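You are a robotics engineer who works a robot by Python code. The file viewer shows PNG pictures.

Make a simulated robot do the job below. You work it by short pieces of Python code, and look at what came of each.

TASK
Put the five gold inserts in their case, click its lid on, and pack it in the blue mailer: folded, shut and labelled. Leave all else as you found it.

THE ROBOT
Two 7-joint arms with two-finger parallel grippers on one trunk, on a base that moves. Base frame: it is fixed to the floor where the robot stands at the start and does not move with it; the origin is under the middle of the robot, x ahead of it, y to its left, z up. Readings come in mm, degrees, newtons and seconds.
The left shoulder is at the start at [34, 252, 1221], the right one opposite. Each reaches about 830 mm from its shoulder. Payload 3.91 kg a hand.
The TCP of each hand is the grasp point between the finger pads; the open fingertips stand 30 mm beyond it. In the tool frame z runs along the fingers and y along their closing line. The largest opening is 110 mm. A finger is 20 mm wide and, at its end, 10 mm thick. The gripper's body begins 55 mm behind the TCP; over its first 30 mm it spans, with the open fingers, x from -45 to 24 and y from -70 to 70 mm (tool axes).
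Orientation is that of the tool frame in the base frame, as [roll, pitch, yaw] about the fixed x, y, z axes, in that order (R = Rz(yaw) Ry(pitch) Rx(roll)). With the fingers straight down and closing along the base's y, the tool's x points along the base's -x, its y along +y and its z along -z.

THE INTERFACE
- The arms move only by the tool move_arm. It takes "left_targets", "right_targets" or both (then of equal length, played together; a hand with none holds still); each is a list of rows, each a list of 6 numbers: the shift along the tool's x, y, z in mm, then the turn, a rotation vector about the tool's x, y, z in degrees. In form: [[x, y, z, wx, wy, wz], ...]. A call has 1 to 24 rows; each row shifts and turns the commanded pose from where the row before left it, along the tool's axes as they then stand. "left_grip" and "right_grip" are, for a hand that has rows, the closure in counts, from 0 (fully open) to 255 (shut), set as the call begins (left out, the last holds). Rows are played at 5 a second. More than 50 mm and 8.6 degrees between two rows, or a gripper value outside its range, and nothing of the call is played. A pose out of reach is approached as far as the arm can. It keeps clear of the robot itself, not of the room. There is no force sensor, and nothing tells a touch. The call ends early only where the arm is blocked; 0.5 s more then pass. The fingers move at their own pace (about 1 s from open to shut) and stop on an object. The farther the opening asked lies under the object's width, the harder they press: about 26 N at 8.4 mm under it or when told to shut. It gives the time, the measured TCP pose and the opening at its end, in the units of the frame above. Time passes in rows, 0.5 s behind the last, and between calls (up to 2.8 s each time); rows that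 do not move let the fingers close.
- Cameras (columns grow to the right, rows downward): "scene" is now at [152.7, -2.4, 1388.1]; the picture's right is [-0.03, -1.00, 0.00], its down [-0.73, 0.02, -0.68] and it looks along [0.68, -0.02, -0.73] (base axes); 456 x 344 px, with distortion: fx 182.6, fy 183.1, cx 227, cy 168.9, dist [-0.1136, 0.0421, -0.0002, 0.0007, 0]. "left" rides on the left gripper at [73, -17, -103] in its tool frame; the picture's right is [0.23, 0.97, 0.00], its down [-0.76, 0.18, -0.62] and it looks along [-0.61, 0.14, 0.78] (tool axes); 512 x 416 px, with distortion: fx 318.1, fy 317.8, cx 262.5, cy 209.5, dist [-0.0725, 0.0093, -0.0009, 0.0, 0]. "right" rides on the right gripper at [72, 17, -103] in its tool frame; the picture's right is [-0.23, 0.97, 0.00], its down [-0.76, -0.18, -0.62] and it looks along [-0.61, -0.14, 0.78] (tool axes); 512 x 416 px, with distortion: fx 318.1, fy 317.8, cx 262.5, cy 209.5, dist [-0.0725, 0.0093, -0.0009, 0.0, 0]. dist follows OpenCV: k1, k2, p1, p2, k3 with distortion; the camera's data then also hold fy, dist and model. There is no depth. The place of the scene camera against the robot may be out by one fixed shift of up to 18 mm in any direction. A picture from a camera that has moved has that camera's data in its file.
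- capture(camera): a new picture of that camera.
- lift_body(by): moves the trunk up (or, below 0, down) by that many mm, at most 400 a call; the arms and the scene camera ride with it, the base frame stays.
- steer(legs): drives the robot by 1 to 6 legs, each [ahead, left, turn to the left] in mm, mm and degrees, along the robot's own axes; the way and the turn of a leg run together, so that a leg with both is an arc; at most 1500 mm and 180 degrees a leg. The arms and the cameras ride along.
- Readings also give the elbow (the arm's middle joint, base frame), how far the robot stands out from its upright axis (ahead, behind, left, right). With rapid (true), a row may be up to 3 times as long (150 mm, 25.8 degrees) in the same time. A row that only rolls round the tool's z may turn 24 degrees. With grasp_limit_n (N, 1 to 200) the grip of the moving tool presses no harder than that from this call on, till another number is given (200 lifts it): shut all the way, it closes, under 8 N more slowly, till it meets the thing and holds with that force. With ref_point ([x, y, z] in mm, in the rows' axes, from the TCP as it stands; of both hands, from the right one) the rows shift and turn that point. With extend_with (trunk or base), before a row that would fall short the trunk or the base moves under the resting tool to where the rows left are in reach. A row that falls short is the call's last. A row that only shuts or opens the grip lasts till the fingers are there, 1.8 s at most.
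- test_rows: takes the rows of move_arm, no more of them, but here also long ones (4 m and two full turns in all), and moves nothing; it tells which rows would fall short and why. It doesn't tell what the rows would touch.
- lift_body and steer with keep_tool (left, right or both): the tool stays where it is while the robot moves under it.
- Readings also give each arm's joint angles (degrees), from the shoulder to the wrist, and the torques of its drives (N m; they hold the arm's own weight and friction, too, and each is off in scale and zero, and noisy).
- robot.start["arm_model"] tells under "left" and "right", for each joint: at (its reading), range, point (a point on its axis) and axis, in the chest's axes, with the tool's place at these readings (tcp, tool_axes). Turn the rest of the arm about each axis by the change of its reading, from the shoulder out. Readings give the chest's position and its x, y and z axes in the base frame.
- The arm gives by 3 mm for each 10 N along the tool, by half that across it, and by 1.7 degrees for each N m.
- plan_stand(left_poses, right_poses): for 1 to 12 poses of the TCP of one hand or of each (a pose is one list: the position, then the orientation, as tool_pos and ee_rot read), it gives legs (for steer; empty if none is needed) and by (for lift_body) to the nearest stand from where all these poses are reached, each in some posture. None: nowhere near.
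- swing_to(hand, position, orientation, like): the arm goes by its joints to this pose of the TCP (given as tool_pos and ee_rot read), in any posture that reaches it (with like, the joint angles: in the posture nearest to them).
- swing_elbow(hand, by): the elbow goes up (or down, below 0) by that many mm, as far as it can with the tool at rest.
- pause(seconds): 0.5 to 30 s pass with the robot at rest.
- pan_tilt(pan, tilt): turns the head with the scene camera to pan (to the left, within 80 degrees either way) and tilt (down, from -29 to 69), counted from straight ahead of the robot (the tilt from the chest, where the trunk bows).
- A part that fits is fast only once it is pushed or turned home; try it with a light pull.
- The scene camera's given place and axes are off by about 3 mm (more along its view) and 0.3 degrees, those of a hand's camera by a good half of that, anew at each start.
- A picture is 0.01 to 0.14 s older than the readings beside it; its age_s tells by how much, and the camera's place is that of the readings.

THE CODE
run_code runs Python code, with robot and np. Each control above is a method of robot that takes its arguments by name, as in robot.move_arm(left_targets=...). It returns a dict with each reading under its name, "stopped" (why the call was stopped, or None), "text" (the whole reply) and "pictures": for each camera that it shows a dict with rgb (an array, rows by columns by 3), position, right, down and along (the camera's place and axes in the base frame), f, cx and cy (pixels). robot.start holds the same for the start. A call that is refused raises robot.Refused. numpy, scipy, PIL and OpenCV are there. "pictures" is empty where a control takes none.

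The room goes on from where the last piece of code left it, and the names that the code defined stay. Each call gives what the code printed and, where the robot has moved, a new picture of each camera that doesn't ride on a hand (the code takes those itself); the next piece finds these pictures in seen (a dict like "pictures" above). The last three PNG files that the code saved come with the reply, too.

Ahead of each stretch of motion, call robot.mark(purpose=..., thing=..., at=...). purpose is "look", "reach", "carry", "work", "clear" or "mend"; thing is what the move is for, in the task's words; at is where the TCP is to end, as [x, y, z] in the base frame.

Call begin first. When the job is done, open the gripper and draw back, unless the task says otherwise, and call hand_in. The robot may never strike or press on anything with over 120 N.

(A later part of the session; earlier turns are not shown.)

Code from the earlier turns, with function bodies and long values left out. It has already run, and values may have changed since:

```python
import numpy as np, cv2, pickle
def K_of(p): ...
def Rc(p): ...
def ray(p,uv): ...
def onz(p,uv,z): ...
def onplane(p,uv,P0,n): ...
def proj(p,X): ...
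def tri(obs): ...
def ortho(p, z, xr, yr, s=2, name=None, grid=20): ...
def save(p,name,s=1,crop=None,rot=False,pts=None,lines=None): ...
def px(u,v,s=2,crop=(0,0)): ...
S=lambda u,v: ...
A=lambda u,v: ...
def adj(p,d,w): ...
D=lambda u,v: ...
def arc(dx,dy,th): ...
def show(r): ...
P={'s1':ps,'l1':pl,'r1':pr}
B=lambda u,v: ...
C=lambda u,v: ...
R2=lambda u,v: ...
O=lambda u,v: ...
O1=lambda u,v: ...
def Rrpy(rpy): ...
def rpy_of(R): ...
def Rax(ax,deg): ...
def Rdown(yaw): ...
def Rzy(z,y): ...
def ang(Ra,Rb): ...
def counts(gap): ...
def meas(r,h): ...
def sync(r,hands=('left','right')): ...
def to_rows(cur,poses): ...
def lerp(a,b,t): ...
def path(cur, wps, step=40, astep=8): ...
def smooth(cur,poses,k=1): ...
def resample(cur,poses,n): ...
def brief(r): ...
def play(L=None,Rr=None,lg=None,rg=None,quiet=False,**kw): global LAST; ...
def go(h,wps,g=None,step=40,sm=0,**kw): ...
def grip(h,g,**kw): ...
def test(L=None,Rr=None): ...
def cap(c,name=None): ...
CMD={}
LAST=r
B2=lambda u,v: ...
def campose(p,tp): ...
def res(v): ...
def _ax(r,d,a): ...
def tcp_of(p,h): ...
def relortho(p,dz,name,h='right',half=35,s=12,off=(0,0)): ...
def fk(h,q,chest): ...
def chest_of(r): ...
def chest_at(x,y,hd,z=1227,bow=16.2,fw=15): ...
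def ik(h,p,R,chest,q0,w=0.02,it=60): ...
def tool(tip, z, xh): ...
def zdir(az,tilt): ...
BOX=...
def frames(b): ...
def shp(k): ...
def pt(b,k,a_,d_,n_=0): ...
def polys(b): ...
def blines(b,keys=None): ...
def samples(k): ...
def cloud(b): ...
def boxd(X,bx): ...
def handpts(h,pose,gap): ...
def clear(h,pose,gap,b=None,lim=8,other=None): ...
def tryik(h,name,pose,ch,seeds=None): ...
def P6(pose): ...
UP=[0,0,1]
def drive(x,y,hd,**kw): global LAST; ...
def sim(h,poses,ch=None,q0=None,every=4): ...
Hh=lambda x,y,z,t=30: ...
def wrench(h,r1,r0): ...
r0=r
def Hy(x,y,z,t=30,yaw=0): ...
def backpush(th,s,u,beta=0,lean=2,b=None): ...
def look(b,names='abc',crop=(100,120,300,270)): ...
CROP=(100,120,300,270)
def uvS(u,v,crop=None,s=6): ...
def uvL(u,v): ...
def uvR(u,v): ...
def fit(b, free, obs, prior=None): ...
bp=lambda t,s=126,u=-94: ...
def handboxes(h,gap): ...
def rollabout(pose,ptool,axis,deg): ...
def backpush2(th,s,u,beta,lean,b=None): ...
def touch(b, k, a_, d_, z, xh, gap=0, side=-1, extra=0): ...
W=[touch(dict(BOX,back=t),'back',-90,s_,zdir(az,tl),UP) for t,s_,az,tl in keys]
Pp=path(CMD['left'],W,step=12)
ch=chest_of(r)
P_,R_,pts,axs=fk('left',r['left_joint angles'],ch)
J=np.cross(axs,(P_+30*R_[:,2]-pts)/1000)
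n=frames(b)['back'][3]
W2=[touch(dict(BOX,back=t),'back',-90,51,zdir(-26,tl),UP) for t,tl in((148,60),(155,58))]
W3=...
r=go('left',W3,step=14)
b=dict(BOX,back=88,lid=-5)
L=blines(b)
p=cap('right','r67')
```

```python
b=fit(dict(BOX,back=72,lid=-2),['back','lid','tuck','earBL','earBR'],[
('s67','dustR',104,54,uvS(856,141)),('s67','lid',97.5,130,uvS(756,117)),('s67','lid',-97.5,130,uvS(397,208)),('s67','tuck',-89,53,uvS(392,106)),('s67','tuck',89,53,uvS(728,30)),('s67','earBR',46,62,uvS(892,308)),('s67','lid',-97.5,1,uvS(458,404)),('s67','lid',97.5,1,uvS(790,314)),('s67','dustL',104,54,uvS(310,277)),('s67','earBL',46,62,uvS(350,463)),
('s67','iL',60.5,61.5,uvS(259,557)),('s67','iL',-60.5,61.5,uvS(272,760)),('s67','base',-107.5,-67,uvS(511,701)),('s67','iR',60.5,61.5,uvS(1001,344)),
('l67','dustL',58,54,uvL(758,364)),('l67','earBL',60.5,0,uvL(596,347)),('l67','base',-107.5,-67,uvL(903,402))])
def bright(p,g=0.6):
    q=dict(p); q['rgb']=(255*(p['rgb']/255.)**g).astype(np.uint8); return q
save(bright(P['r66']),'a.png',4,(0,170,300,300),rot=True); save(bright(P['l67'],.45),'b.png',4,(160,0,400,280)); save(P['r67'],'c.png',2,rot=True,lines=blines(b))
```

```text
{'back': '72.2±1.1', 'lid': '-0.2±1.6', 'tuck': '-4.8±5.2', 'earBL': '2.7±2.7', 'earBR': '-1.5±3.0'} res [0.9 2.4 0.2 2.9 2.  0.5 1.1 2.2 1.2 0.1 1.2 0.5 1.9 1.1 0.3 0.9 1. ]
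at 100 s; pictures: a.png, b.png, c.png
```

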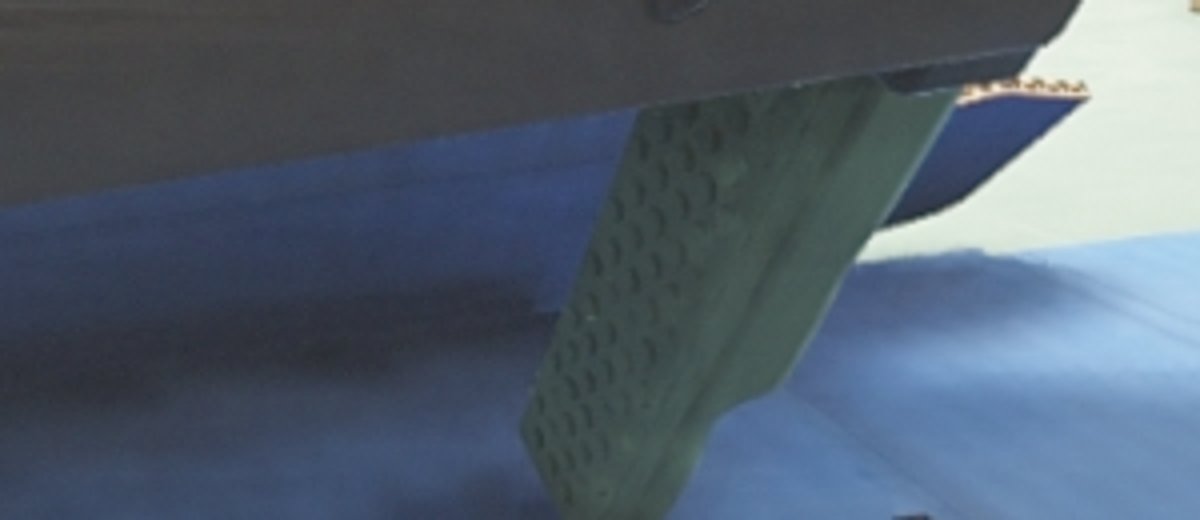

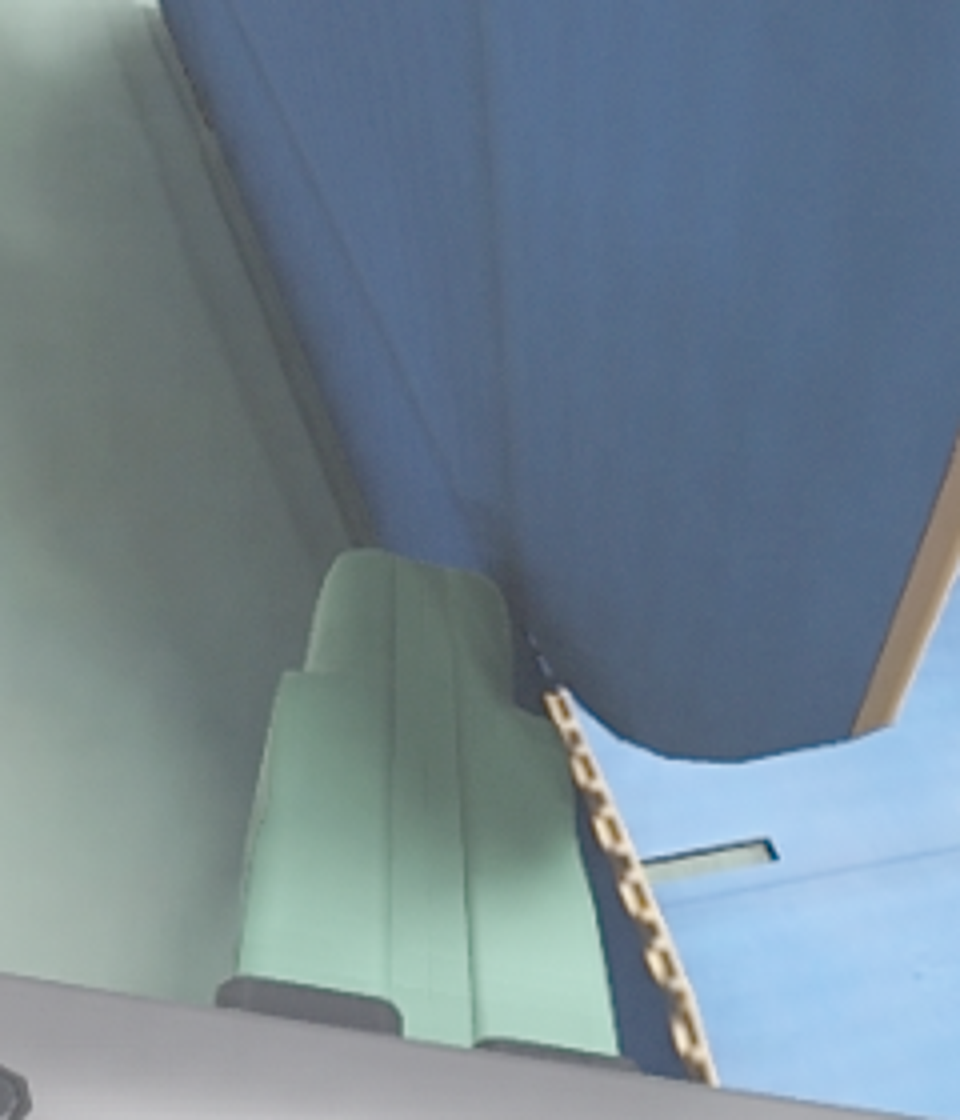

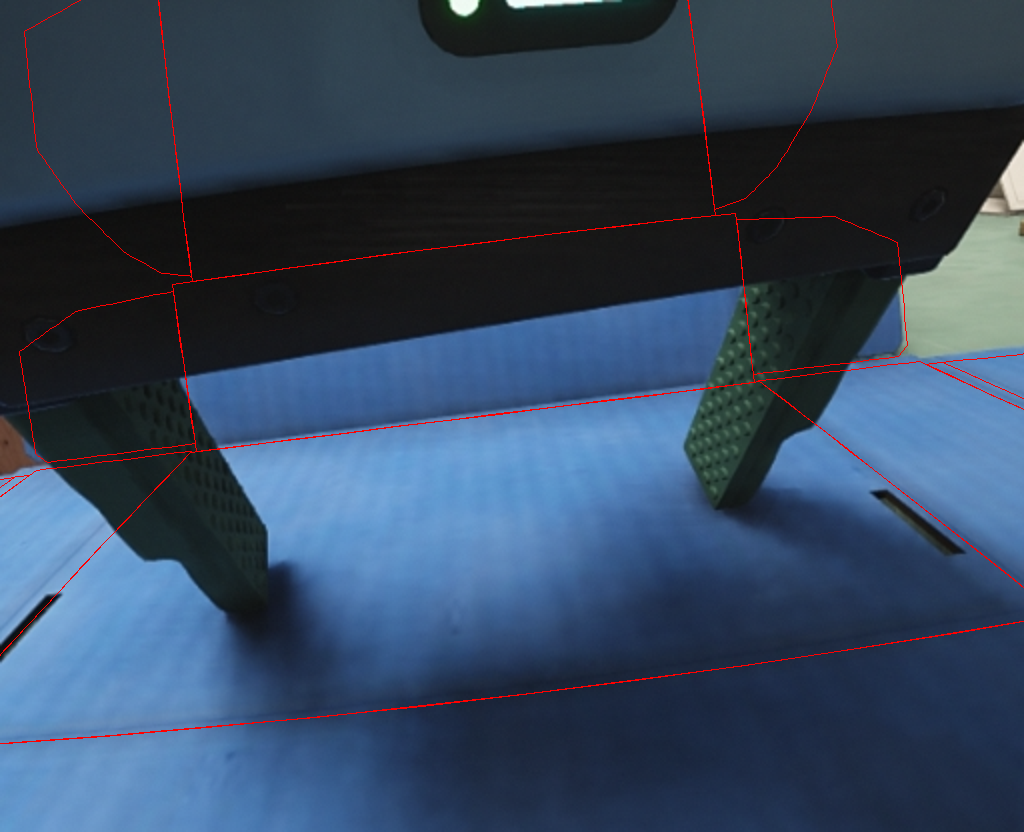

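```python
BOX.update(back=70,lid=0,y=-174.5)
def loc(u,v,z,b=None):
    o,a,d,n=frames(b or BOX)['base']; return o+a*u+d*v+n*z
def hold(u,v,z,b=None):
    b=b or BOX; return tool(loc(u,v,z,b),[0,0,-1],Rax([0,0,1],b['yaw'])@[0,-1,0])
Hn=hold(47,4,1.5)
Rw=[(CMD['right'][0]+[-2,0,18],CMD['right'][1],10),hold(42,0,16)+(14,),hold(47,4,6)+(6,),hold(47,4,-6.5)+(4,)]
Rr=path(CMD['right'],Rw); sim('right',Rr); test(Rr=Rr)
def zl(az,tl,b=None): return zdir(az+(b or BOX)['yaw'],tl)
ek=[(-8,-24,66),(20,-20,64),(50,-10,62),(80,5,58),(110,24,55),(140,42,52),(168,52,50)]
WE=[touch(dict(BOX,earBL=f),'earBL',30,45,zl(az,tl),UP) for f,az,tl in ek]
for (f,*_),p_ in zip(ek,WE): print(f,p_[0]+30*p_[1][:,2],clear('left',p_,0,dict(BOX,earBL=max(f,0)),12,other=('right',Hn,80)))
Pp=path(CMD['left'],WE,step=12); sim('left',Pp); test(L=Pp)
for p_ in Pp[:6]: print(clear('left',p_,0,BOX,8))
```

```text
0 [  63   22  -86  112 -160   82 -110] el [1031 -419 1002] 
   4 [  83   19  -95   99 -121   79 -109] el [1031 -352 1090] 
   8 [  87   17 -100   90 -109   75 -114] el [1023 -338 1111] 
   11 [  88   17 -102   89 -108   73 -114] el [1020 -336 1112] 
every row is in reach
-8 [588.9 -67.6 822.5] ['earBL:fing+ 6']
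20 [583.2 -88.4 830.2] ['earBL:tip+ 2']
50 [ 590.6 -111.8  838.5] ['earBL:tip+ 2']
80 [ 610.3 -127.9  843.8] ['earBL:tip+ 2']
110 [ 635.9 -131.7  844.4] ['earBL:tip+ 2']
140 [ 658.1 -122.9  840.6] ['earBL:tip- 2']
168 [ 671.1 -108.3  834.9] ['back:tip- 9', 'earBL:tip- 2', 'OTHER:body 12']
   0 [ 57  28 -48  56 121 -80  80] el [ 312 -241 1004] 
   4 [ 56  29 -44  54 114 -86  78] el [ 304 -245 1003] 
   8 [ 49  35 -40  69 112 -80  85] el [ 263 -273  994] 
   12 [ 36  42 -36  93 103 -59 105] el [ 214 -322  986] 
   16 [ 27  42 -35 112  66 -43 149] el [ 205 -359  970] 
   20 [ 10  -1 -11 119  21 -66 152] el [ 394 -495  886] 
   22 [  9 -14  -8 116   6 -65 152] el [ 468 -517  897] 
every row is in reach
['back:tip+ -0', 'lid:tip+ 6', 'dustL:tip+ 7', 'earBL:fing+ -0']
['back:tip+ 4', 'earBL:fing+ -0']
['earBL:fing+ 1']
['earBL:fing+ 3']
['earBL:fing+ 4']
['earBL:fing+ 6']
at 100 s; pictures: scene
```

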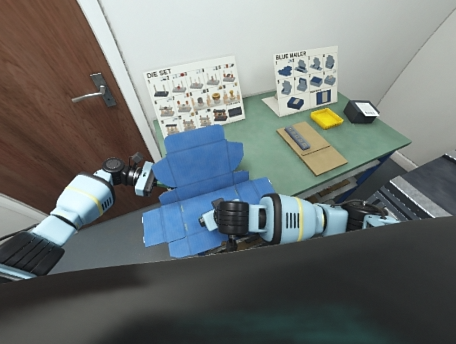

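```python
def camdir(z,roll):
    z=np.array(z,float); x=np.array(UP)-z*z[2]; x/=np.linalg.norm(x); return Rax(z,roll)@x
def ori(az,tl,roll,b=None):
    z=zl(az,tl,b); return z,camdir(z,roll)
print(ori(0,60,90))
ek=[(-8,-24,66,0),(20,-20,62,15),(50,-10,56,45),(80,5,50,80),(110,22,45,115),(140,38,40,150),(168,48,38,175)]
WE=[touch(dict(BOX,earBL=f),'earBL',30,45,*ori(az,tl,ro)) for f,az,tl,ro in ek]
for (f,*_),p_ in zip(ek,WE): print(f,p_[0]+30*p_[1][:,2],clear('left',p_,0,dict(BOX,earBL=max(f,0)),12,other=('right',Hn,80)))
Pp=path(CMD['left'],WE,step=12); print(len(Pp)); sim('left',Pp); test(L=Pp[:24])
```

```text
(array([ 0.9, -0.1, -0.5]), array([-0.1, -1. , -0. ]))
-8 [588.9 -67.6 822.5] ['earBL:fing+ 6']
20 [583.1 -88.2 830.2] ['earBL:tip+ 1']
50 [ 591.2 -112.4  838.7] ['earBL:tip- 2']
80 [ 609.  -127.6  843.7] ['earBL:tip- 2']
110 [ 634.1 -132.1  844.6] ['earBL:tip- 2']
140 [ 656.7 -124.3  841.2] ['earBL:tip- 2', 'OTHER:body 29']
168 [ 670.5 -110.1  835.6] ['back:tip+ 9', 'earBL:tip+ 1', 'OTHER:body 7']
28
   0 [ 57  28 -48  56 121 -80  80] el [ 312 -241 1004] 
   4 [ 56  29 -44  54 114 -86  78] el [ 304 -245 1003] 
   8 [ 49  36 -40  71 109 -79  72] el [ 261 -273  995] 
   12 [ 40  41 -36  91  99 -66  60] el [ 223 -307  990] 
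   16 [ 35  45 -39 107  80 -53  54] el [ 203 -326  992] 
   20 [ 37  43 -45 116  50 -52  57] el [ 213 -323  986] 
   24 [ 43  38 -55 118  30 -62  51] el [ 247 -300  980] 
   27 [ 49  34 -62 115  24 -67  42] el [ 273 -276  986] 
every row is in reach
at 100 s; pictures: scene
```

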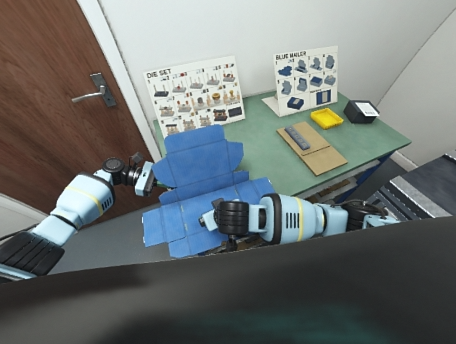

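```python
Hn=hold(57,4,1.5)
Rw=[(CMD['right'][0]+[-2,0,18],CMD['right'][1],10),hold(52,0,16)+(16,),hold(57,4,6)+(6,),hold(57,4,-6.5)+(4,)]
Rr=path(CMD['right'],Rw)
ek=[(-10,-24,66,0),(20,-20,62,15),(50,-10,56,45),(80,3,50,75),(110,17,47,105),(140,29,46,130),(168,37,46,150)]
WE=[touch(dict(BOX,earBL=f),'earBL',30,45,*ori(az,tl,ro)) for f,az,tl,ro in ek]
print(clear('left',WE[-1],0,dict(BOX,earBL=168),12,other=('right',Hn,62)))
Lp=path(CMD['left'],[(CMD['left'][0]+[-2,9,0],CMD['left'][1],5),WE[0]+(8,)])
robot.mark(purpose='reach',thing='back left ear of the mailer',at=[float(x) for x in WE[0][0]])
r1=play(L=Lp[:2],Rr=Rr[:2],quiet=True)
r=play(L=Lp[2:],Rr=Rr[2:],rg=62)
look(BOX)
```

```text
['back:tip+ 9', 'earBL:tip+ 2', 'OTHER:body 35']
t=103.9 stop=None
 l [564.8 -52.7 835.7] [179.7 -66.  -28.1] gap 0.0  err [-0.8  0.5  1.5] 0.2deg q=[ 60  32 -53  53 122 -83  75] tq=[16.5  1.7  4.7  4.4  0.7 -0.1 -0.1]
 r [ 785.  -174.2  832.1] [-180.     0.   -94.7] gap 62.2  err [-1.   0.8  7.6] 0.2deg q=[  64   16  -68   91 -130   96 -126] tq=[10.5 -0.8  3.8  1.4 -0.2 -0.6 -0. ]
pics 70
at 104 s; pictures: scene, a.png, b.png, c.png
```

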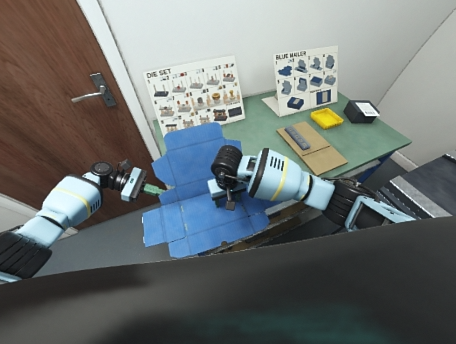

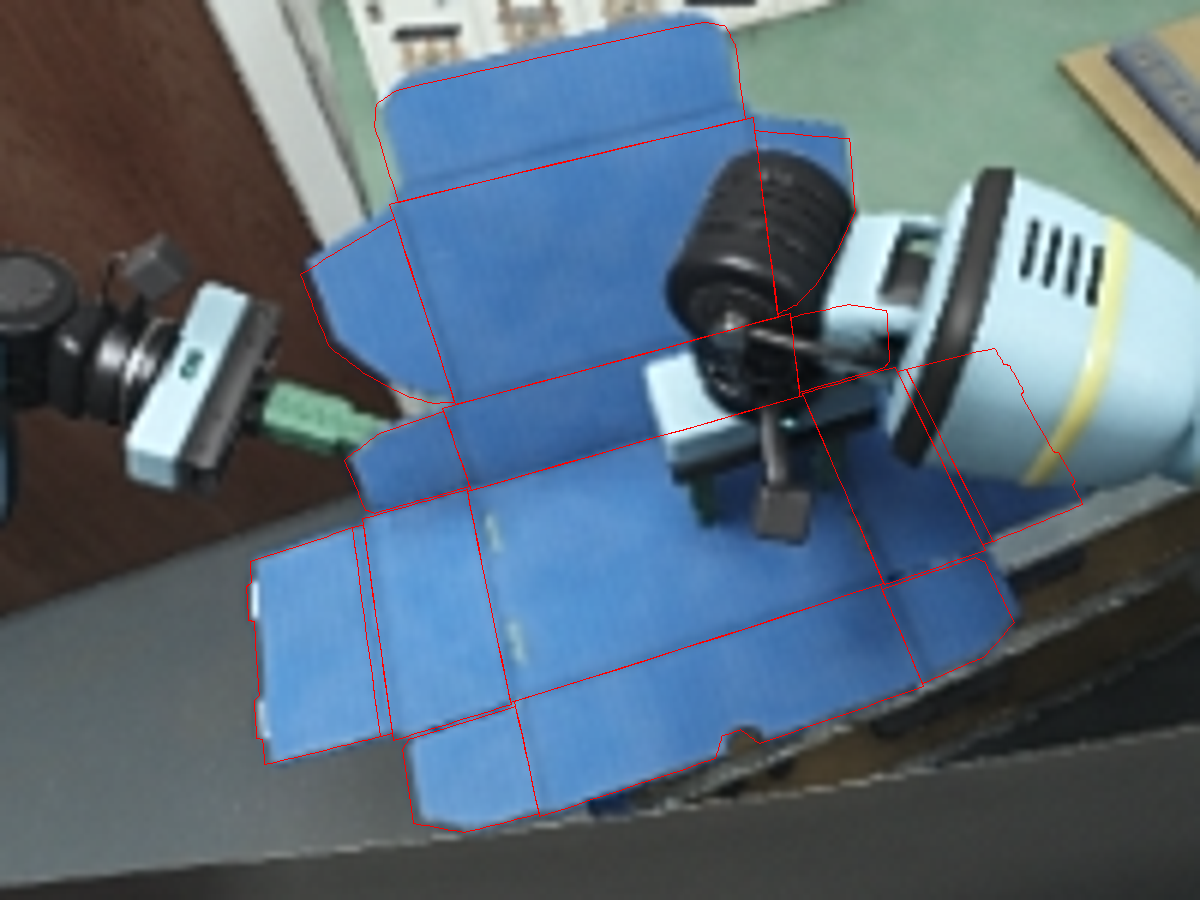

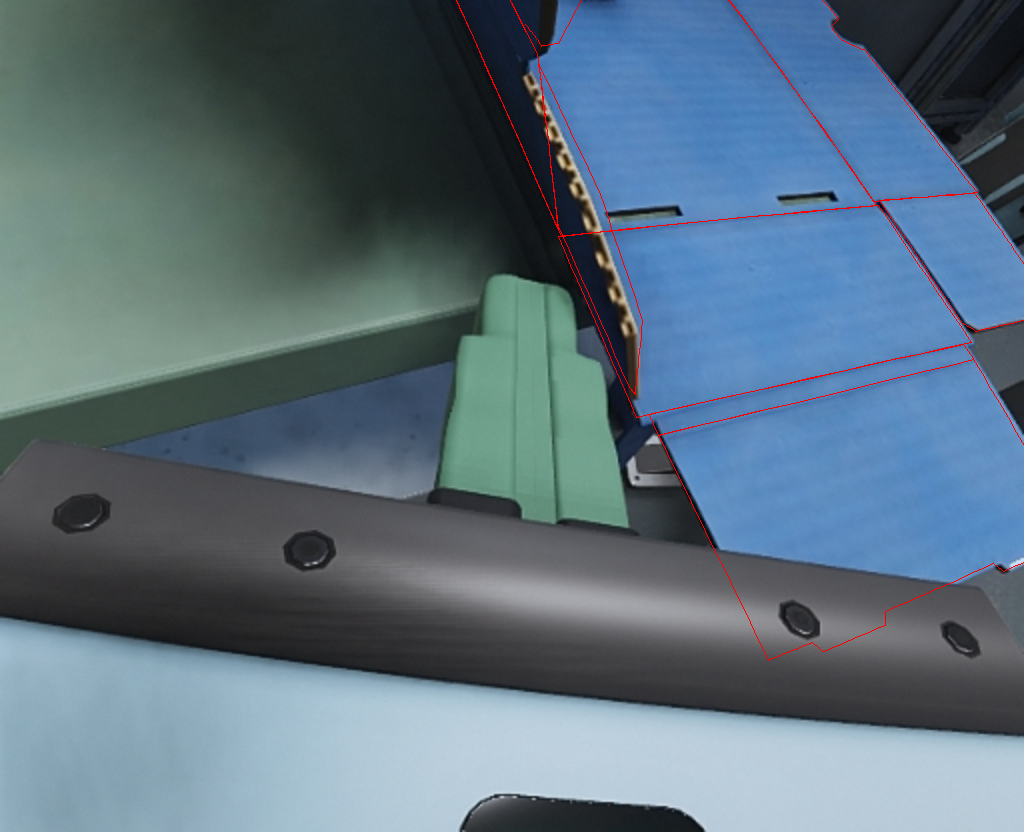

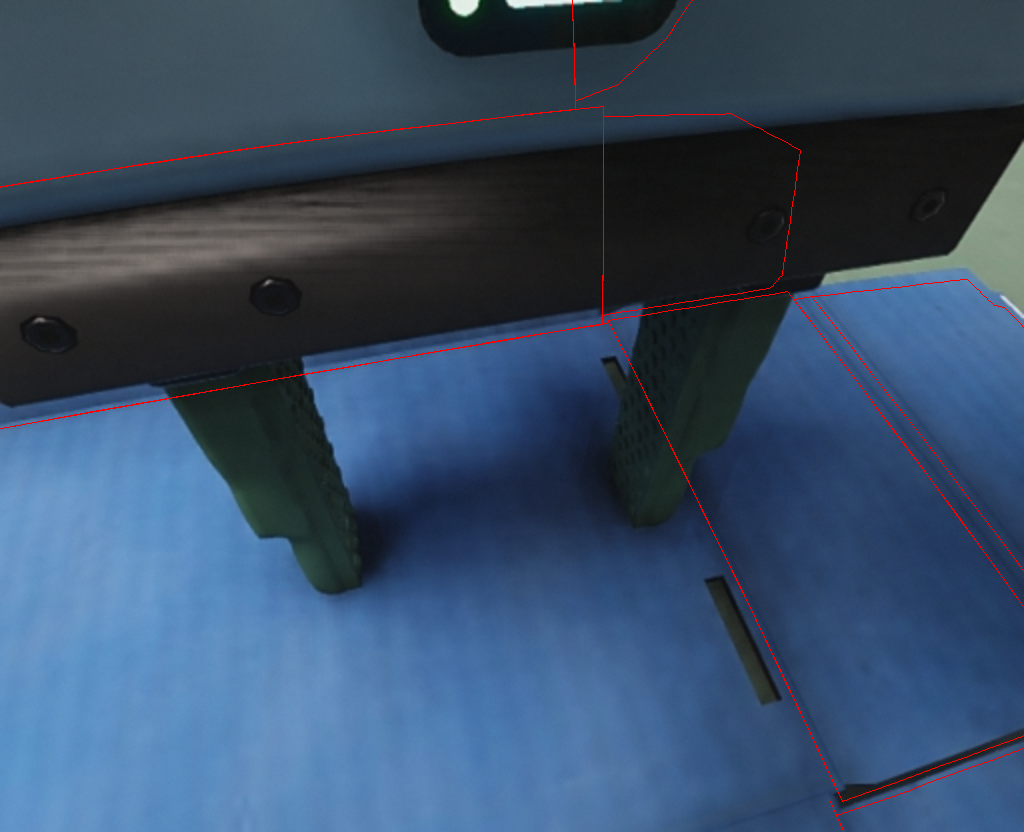

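```python
BOX.update(back=67.5,y=-174,x=729.5)
ek=[(20,-20,62,15,70),(50,-10,56,45,71),(80,3,50,75,69),(110,17,47,105,66),(140,29,46,130,63),(166,37,46,150,62)]
WE=[touch(dict(BOX,earBL=f,back=bk),'earBL',30,45,*ori(az,tl,ro)) for f,az,tl,ro,bk in ek]
robot.mark(purpose='work',thing='back left ear of the mailer',at=[float(x) for x in WE[-1][0]])
r=go('left',WE,step=13)
look(dict(BOX,earBL=165,back=62))
```

```text
t=108.2 stop=None
 l [ 653.1 -117.7  860.8] [-153.    38.7 -108. ] gap 0.0  err [ 0.2 -1.   3.4] 0.3deg q=[ 49  40 -63 114  28 -50  57] tq=[11.2  1.4  5.   5.8 -0.1  0.4 -0.1]
 r [ 785.  -174.2  832.1] [-179.9    0.1  -94.7] gap 62.2  err [-1.   0.8  7.6] 0.2deg q=[  64   16  -68   91 -130   96 -126] tq=[10.5 -0.3  4.2  1.6 -0.1 -0.7 -0.1]
pics 73
at 108 s; pictures: scene, a.png, b.png, c.png
```

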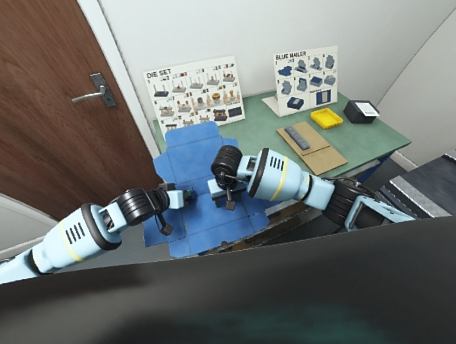

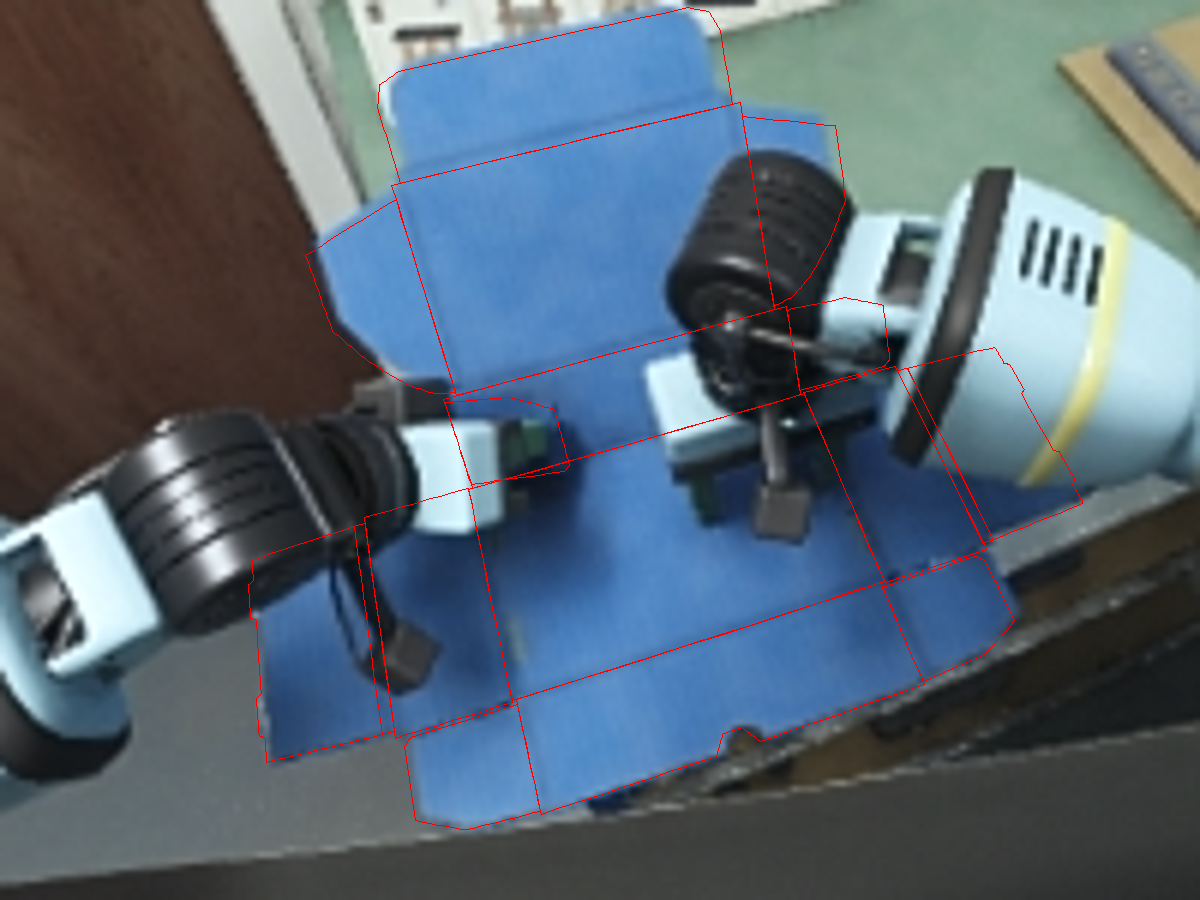

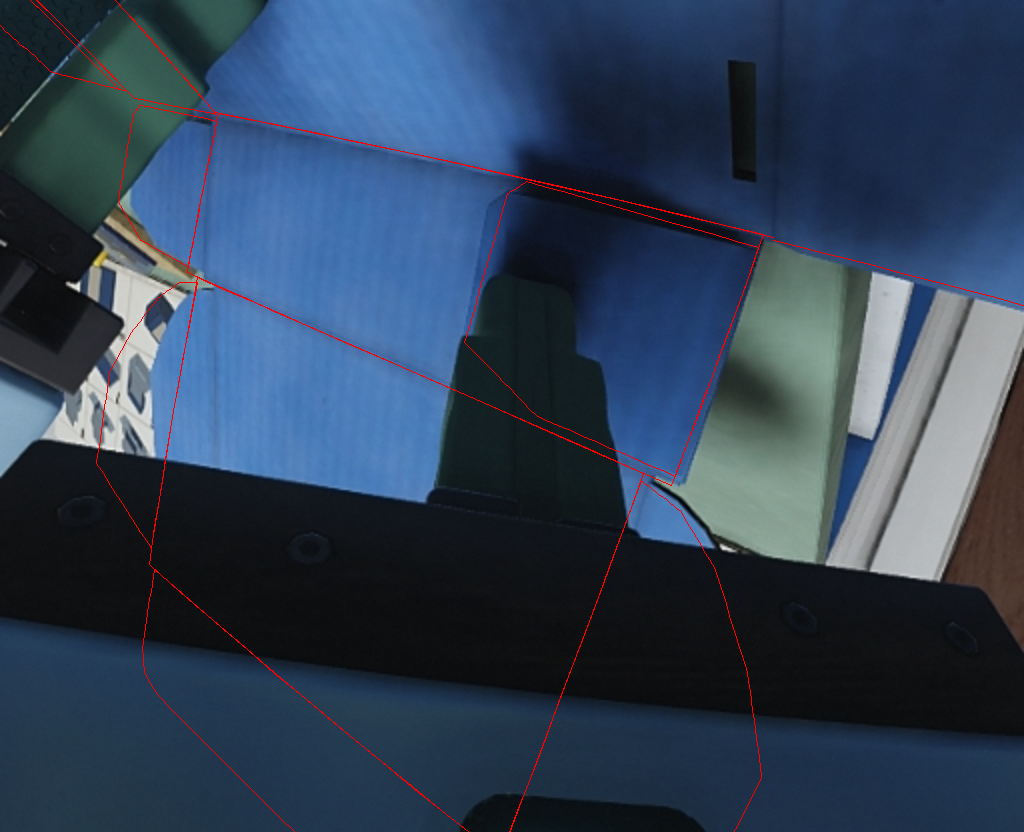

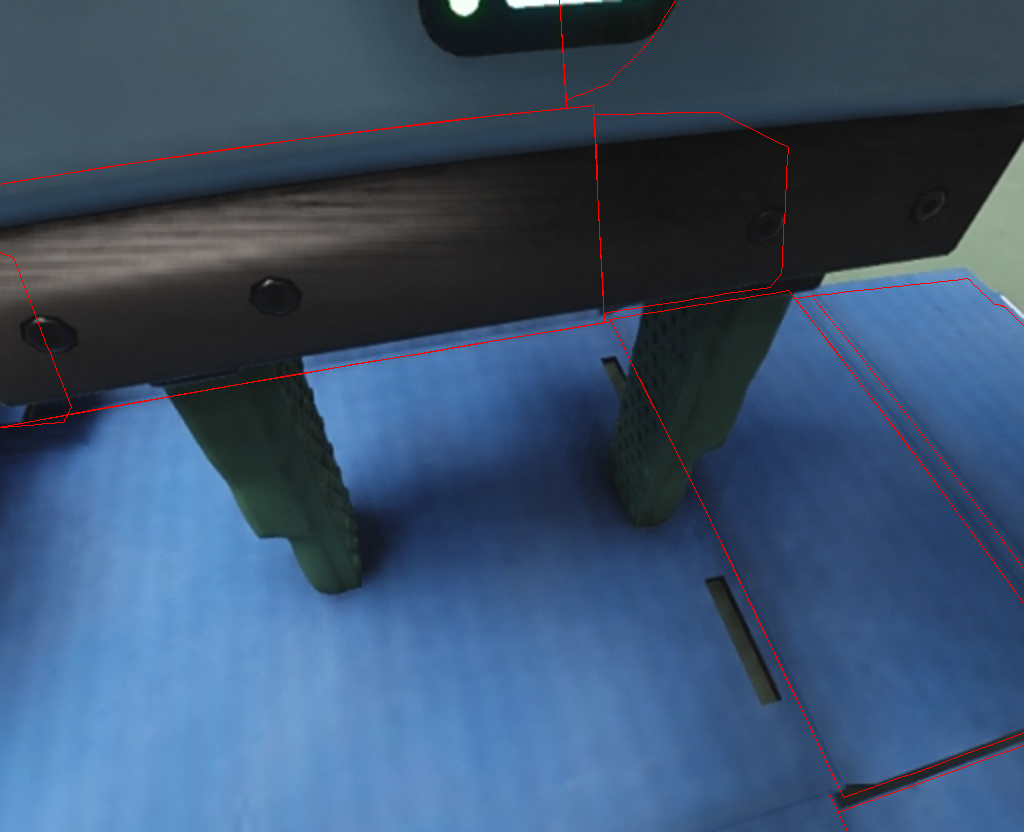

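```python
def pdist(h,pose,gap,X):
    Xl=(X-pose[0])@pose[1]; return min(boxd(Xl,bx).min() for bx in handboxes(h,gap).values())
def dense(b,k,st=1.5):
    q=np.array(shp(k),np.float32); L=[]
    for i in range(len(q)):
        a,c=q[i],q[(i+1)%len(q)]; L+=list(np.linspace(a,c,int(np.linalg.norm(c-a)/st)+2))
    L=np.array(L,float); o,a,d,n=frames(b)[k]; return o+np.outer(L[:,0],a)+np.outer(L[:,1],d)
def touch2(h,b,k,a_,d_,z,xh,gap=0,side=-1,extra=0):
    p_=touch(b,k,a_,d_,z,xh,gap,side); m=frames(b)[k][3]*side; X=np.vstack([dense(b,k),cloud(b)[k]])
    for i in range(120):
        if pdist(h,p_,gap,X)>0.6: break
        p_=(p_[0]+m*.7,p_[1])
    return (p_[0]+m*extra,p_[1])
tipof=lambda p_:p_[0]+30*p_[1][:,2]
BOX.update(earBL=88)
fk_=[(0,46,38,50,5),(20,44,38,50,0),(45,44,40,48,0),(70,46,42,46,0),(95,48,44,44,0),(118,49,45,42,0),(137,49,45,40,0)]
WF=[touch2('left',dict(BOX,front=f),'front',-62,s_,*ori(az,tl,165),extra=ex) for f,s_,az,tl,ex in fk_]
Hm=meas(LAST,'right')
for (f,*_),p_ in zip(fk_,WF): print(f,tipof(p_),clear('left',p_,0,dict(BOX,front=f),12,other=('right',Hm,62)))
t0=tipof(WF[0]); O0=ori(38,48,165)
WA=[tool(loc(-66,-5,52),*ori(37,46,152)),tool(loc(-85,-100,45),*O0),tool(loc(-95,-152,18),*O0),tool(t0+Rax([0,0,1],BOX['yaw'])@[-22,-30,2],*O0),WF[0]]
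Pa=smooth(CMD['left'],path(CMD['left'],WA,step=20),1); print(len(Pa))
for p_ in Pa: print(tipof(p_),clear('left',p_,0,BOX,8))
Pf=path(WF[0],WF[1:],step=12); sim('left',Pa+Pf); test(L=resample(CMD['left'],Pa+Pf,24))
```

```text
0 [ 658.8 -281.8  746.5] ['front:root+ 5', 'earFL:body -12']
20 [ 658.2 -289.3  782.6] ['front:root+ 1', 'earFL:root+ 3']
45 [ 658.9 -280.2  818.8] ['front:fing+ 1']
70 [ 660.1 -264.7  839.4] ['front:tip+ 2']
95 [ 661.8 -244.   849.9] ['front:tip+ 2']
118 [ 663.6 -221.1  848.6] ['front:tip+ 2']
137 [ 664.9 -204.1  838.7] ['front:tip+ 1']
18
[ 669.2 -122.3  840.7] ['earBL:root+ -2']
[ 667.2 -139.5  844.8] []
[ 665.3 -156.6  848.9] []
[ 662.5 -174.2  851.6] []
[ 658.  -192.4  851.6] []
[ 652.7 -211.1  850.2] []
[ 647.4 -229.7  848.8] []
[ 642.2 -248.3  847.4] []
[ 637.  -266.6  844.1] []
[ 632.2 -284.   837. ] []
[ 627.5 -301.   828. ] []
[ 624.7 -313.3  816.8] []
[ 625.8 -316.   801.4] []
[ 628.7 -314.   783.8] []
[ 631.6 -312.   766.1] []
[ 636.8 -306.9  752.7] []
[ 646.7 -295.9  747.5] ['earFL:body 1']
[ 658.8 -281.8  746.5] ['front:root+ 5', 'earFL:body -12']
   0 [ 47  41 -63 117  26 -51  58] el [ 237 -286  997] 
   4 [ 40  43 -64 129  15 -57  61] el [ 218 -315  988] 
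   8 [ 30  46 -68 138  -2 -59  58] el [ 192 -359  980] 
   12 [ 18  46 -70 135 -15 -54  60] el [ 181 -407  969] 
   16 [ 18  40 -68 122 -17 -45  60] el [ 206 -413  949] 
   20 [ 19  39 -67 125 -14 -48  57] el [ 212 -408  947] 
   24 [ 21  39 -65 132  -9 -57  54] el [ 216 -401  946] 
   28 [ 24  36 -62 136  -2 -67  52] el [ 231 -387  942] 
   32 [ 31  34 -58 132   7 -73  51] el [ 253 -356  943] 
   34 [ 33  33 -58 129  11 -73  49] el [ 259 -345  945] 
every row is in reach
at 108 s; pictures: scene
```

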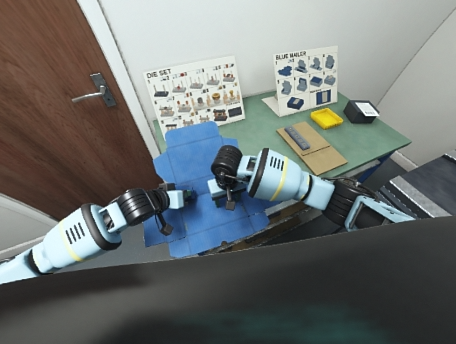

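```python
fk_=[(0,54,50,60,5),(20,50,50,58,0),(45,45,48,54,0),(70,46,46,48,0),(95,48,45,44,0),(118,49,45,42,0),(137,49,45,40,0)]
WF=[touch2('left',dict(BOX,front=f),'front',-62,s_,*ori(az,tl,170),extra=ex) for f,s_,az,tl,ex in fk_]
for (f,*_),p_ in zip(fk_,WF): print(f,tipof(p_),clear('left',p_,0,dict(BOX,front=f),12,other=('right',Hm,62)))
t0=tipof(WF[0]); O0=ori(50,60,170)
WA=[tool(loc(-64,5,48),*ori(38,46,152)),tool(loc(-75,-100,42),*ori(45,54,165)),tool(loc(-85,-152,14),*O0),tool(t0+Rax([0,0,1],BOX['yaw'])@[-16,-22,3],*O0),WF[0]]
Pa=smooth(CMD['left'],path(CMD['left'],WA,step=20),1); print(len(Pa))
for p_ in Pa[-8:]: print(tipof(p_),clear('left',p_,0,BOX,8))
Pf=path(WF[0],WF[1:],step=12); sim('left',Pa+Pf); test(L=Pa+Pf[:24-len(Pa)])
```

```text
0 [ 658.2 -289.7  772.4] ['front:fing+ 5', 'earFL:root+ 11']
20 [ 658.2 -289.4  799.7] ['front:fing+ 1']
45 [ 659.1 -278.1  822.3] ['front:fing+ 1']
70 [ 660.2 -264.6  839.5] ['front:tip+ 2']
95 [ 661.8 -243.9  849.9] ['front:tip+ 1']
118 [ 663.6 -220.9  848.5] ['front:tip+ 1']
137 [ 664.9 -204.1  838.6] ['front:tip+ 1']
19
[ 639.9 -293.3  829. ] []
[ 636.3 -306.   822. ] []
[ 634.3 -314.9  813.4] []
[ 635.4 -316.   801.8] []
[ 637.9 -313.2  788.6] []
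[ 642.1 -308.5  778.3] []
[ 649.3 -300.1  773.9] []
[ 658.2 -289.7  772.4] ['front:fing+ 5']
   0 [ 47  40 -63 116  26 -51  58] el [ 239 -286  997] 
   4 [ 40  42 -63 127  13 -57  62] el [ 225 -316  982] 
   8 [ 26  42 -66 135 -11 -58  64] el [ 207 -377  960] 
   12 [ 10  41 -67 133 -38 -53  69] el [ 194 -450  950] 
   16 [  6  37 -65 124 -46 -46  74] el [ 206 -473  941] 
   20 [ 10  35 -64 125 -38 -49  67] el [ 221 -459  932] 
   24 [ 15  36 -64 132 -23 -58  57] el [ 223 -432  934] 
   28 [ 23  35 -61 135  -5 -69  49] el [ 239 -394  936] 
   32 [ 30  33 -58 132   7 -73  45] el [ 254 -358  941] 
   34 [ 33  33 -57 129  11 -73  44] el [ 259 -347  944] 
every row is in reach
at 108 s; pictures: scene
```

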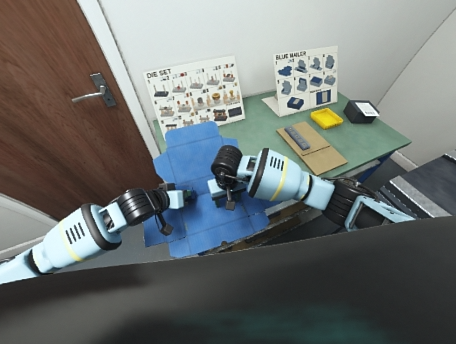

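```python
robot.mark(purpose='reach',thing='front wall of the mailer',at=[float(x) for x in WF[0][0]])
r=play(L=Pa)
look(BOX)
```

```text
t=112.6 stop=None
 l [ 640.3 -309.1  790.3] [-163.5   58.5 -115.5] gap 0.0  err [ 0.3 -0.8  2.9] 0.2deg q=[ 15  36 -72 121 -43 -50  77] tq=[ 3.8  1.1  0.8  7.1 -0.6  0.3 -0.2]
 r [ 785.  -174.1  832.1] [-180.     0.1  -94.7] gap 62.2  err [-1.   0.9  7.6] 0.2deg q=[  64   16  -68   91 -130   96 -126] tq=[10.7 -0.3  4.   1.4 -0.1 -0.6 -0. ]
pics 76
at 113 s; pictures: scene, a.png, b.png, c.png
```

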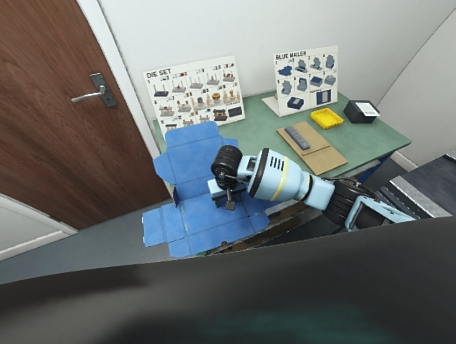

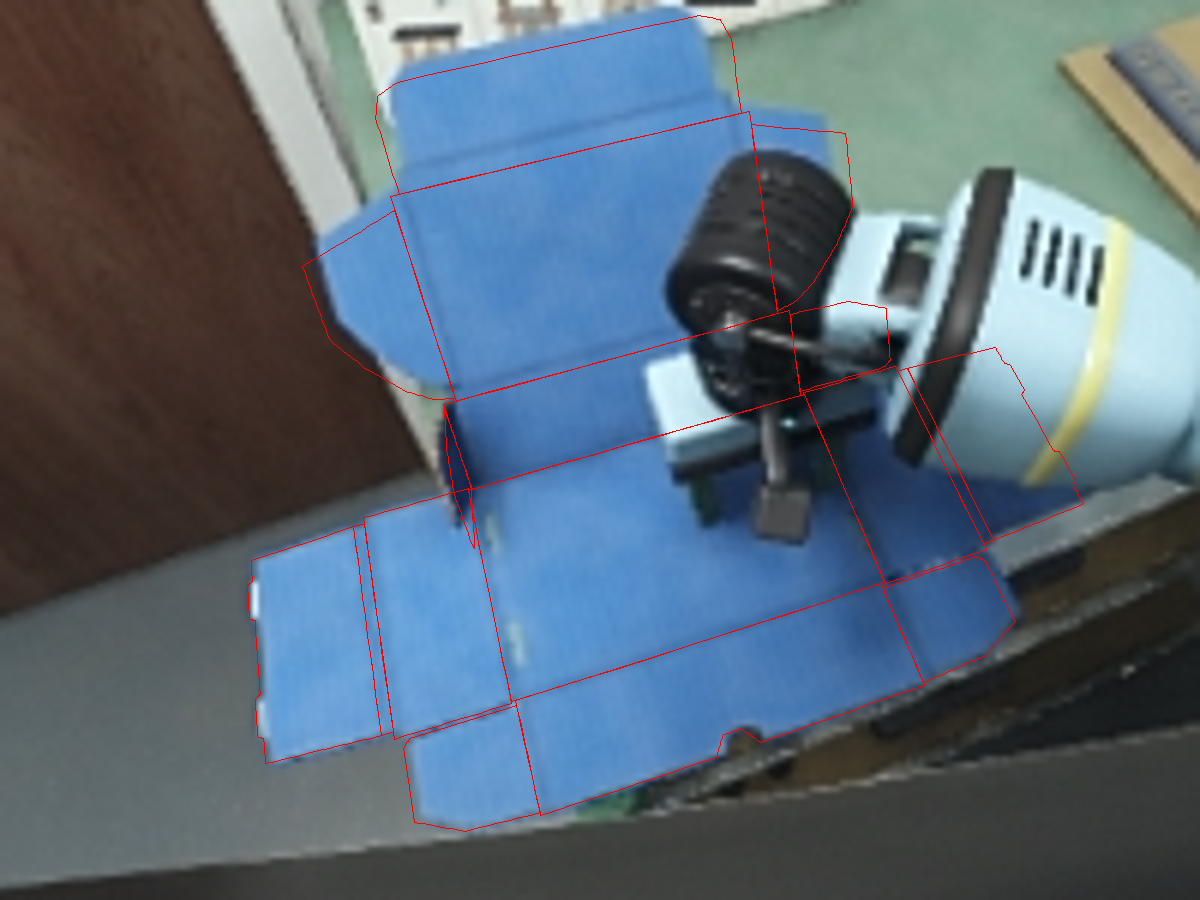

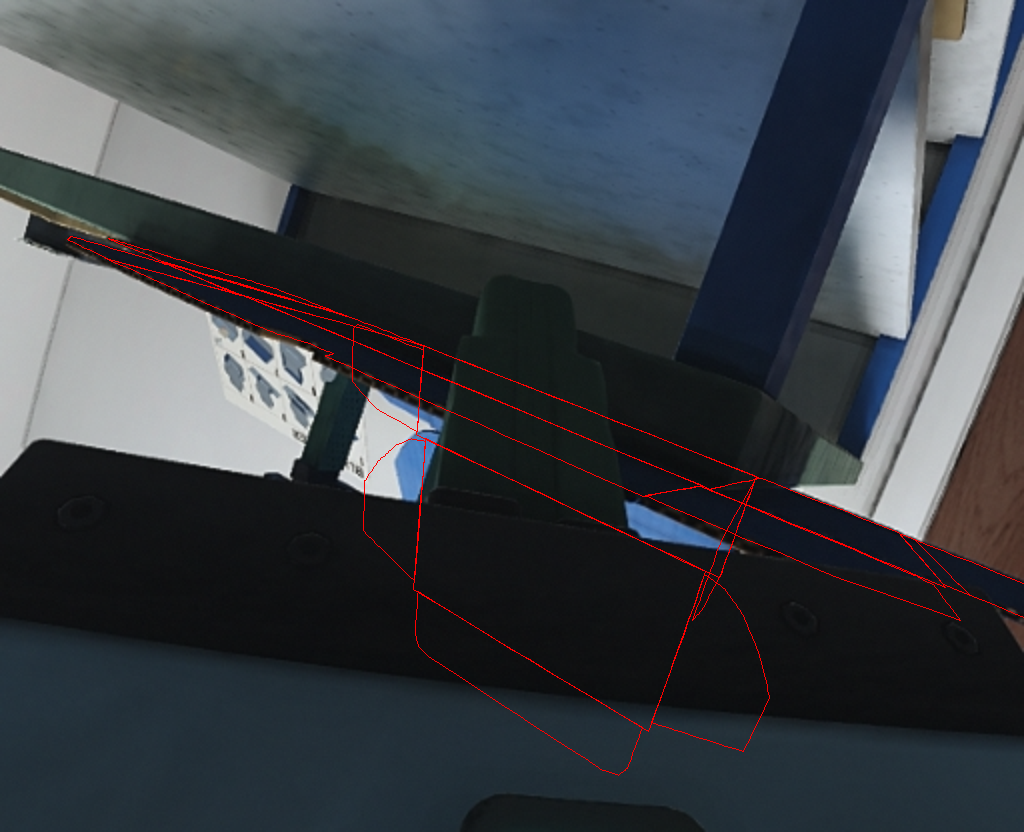

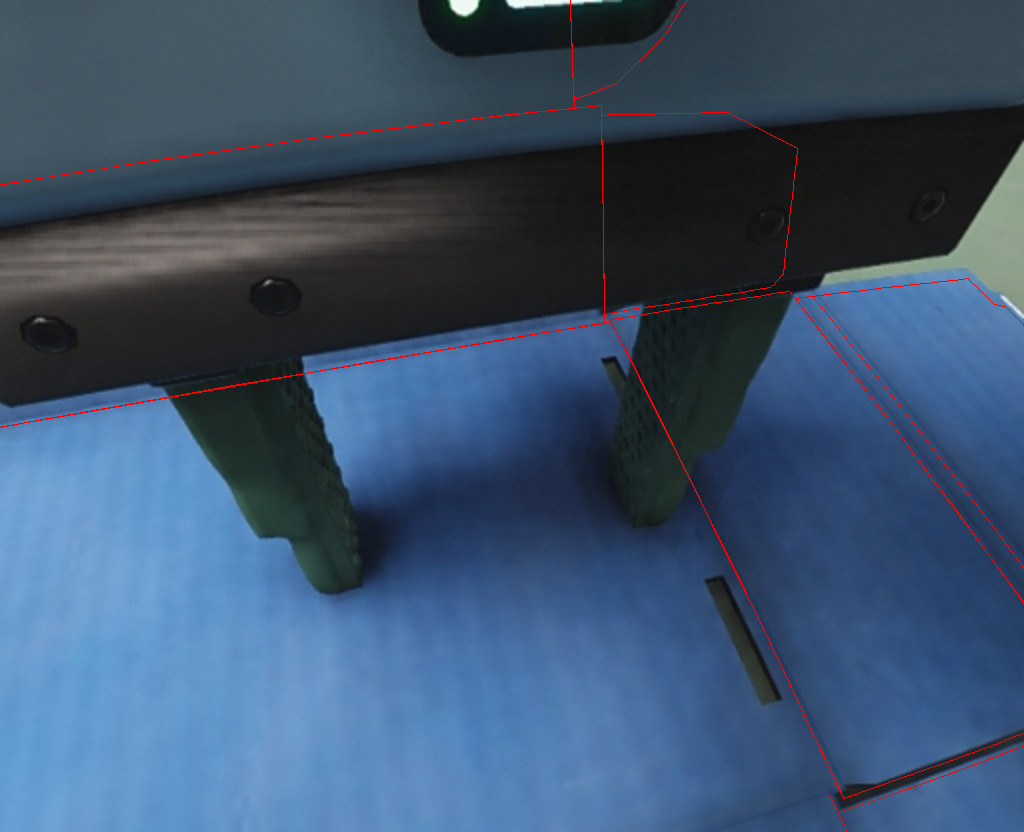

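```python
BOX.update(back=57.5,earBL=80)
robot.mark(purpose='work',thing='front wall of the mailer',at=[float(x) for x in WF[-1][0]])
r=play(L=Pf)
look(dict(BOX,front=134))
```

```text
t=116.2 stop=None
 l [ 651.  -218.6  865.6] [-171.4   39.3 -126.3] gap 0.0  err [ 0.7 -2.   4. ] 0.2deg q=[ 40  36 -66 130  12 -72  52] tq=[ 9.8  0.7  4.7  4.4 -0.7  0.2 -0.3]
 r [ 784.9 -172.7  832.7] [-180.     0.5  -95.2] gap 62.2  err [-1.1  2.3  8.2] 0.8deg q=[  64   16  -68   91 -131   96 -126] tq=[ 8.9  0.2  2.7  2.   0.7  0.3 -0.3]
pics 79
at 116 s; pictures: scene, a.png, b.png, c.png
```

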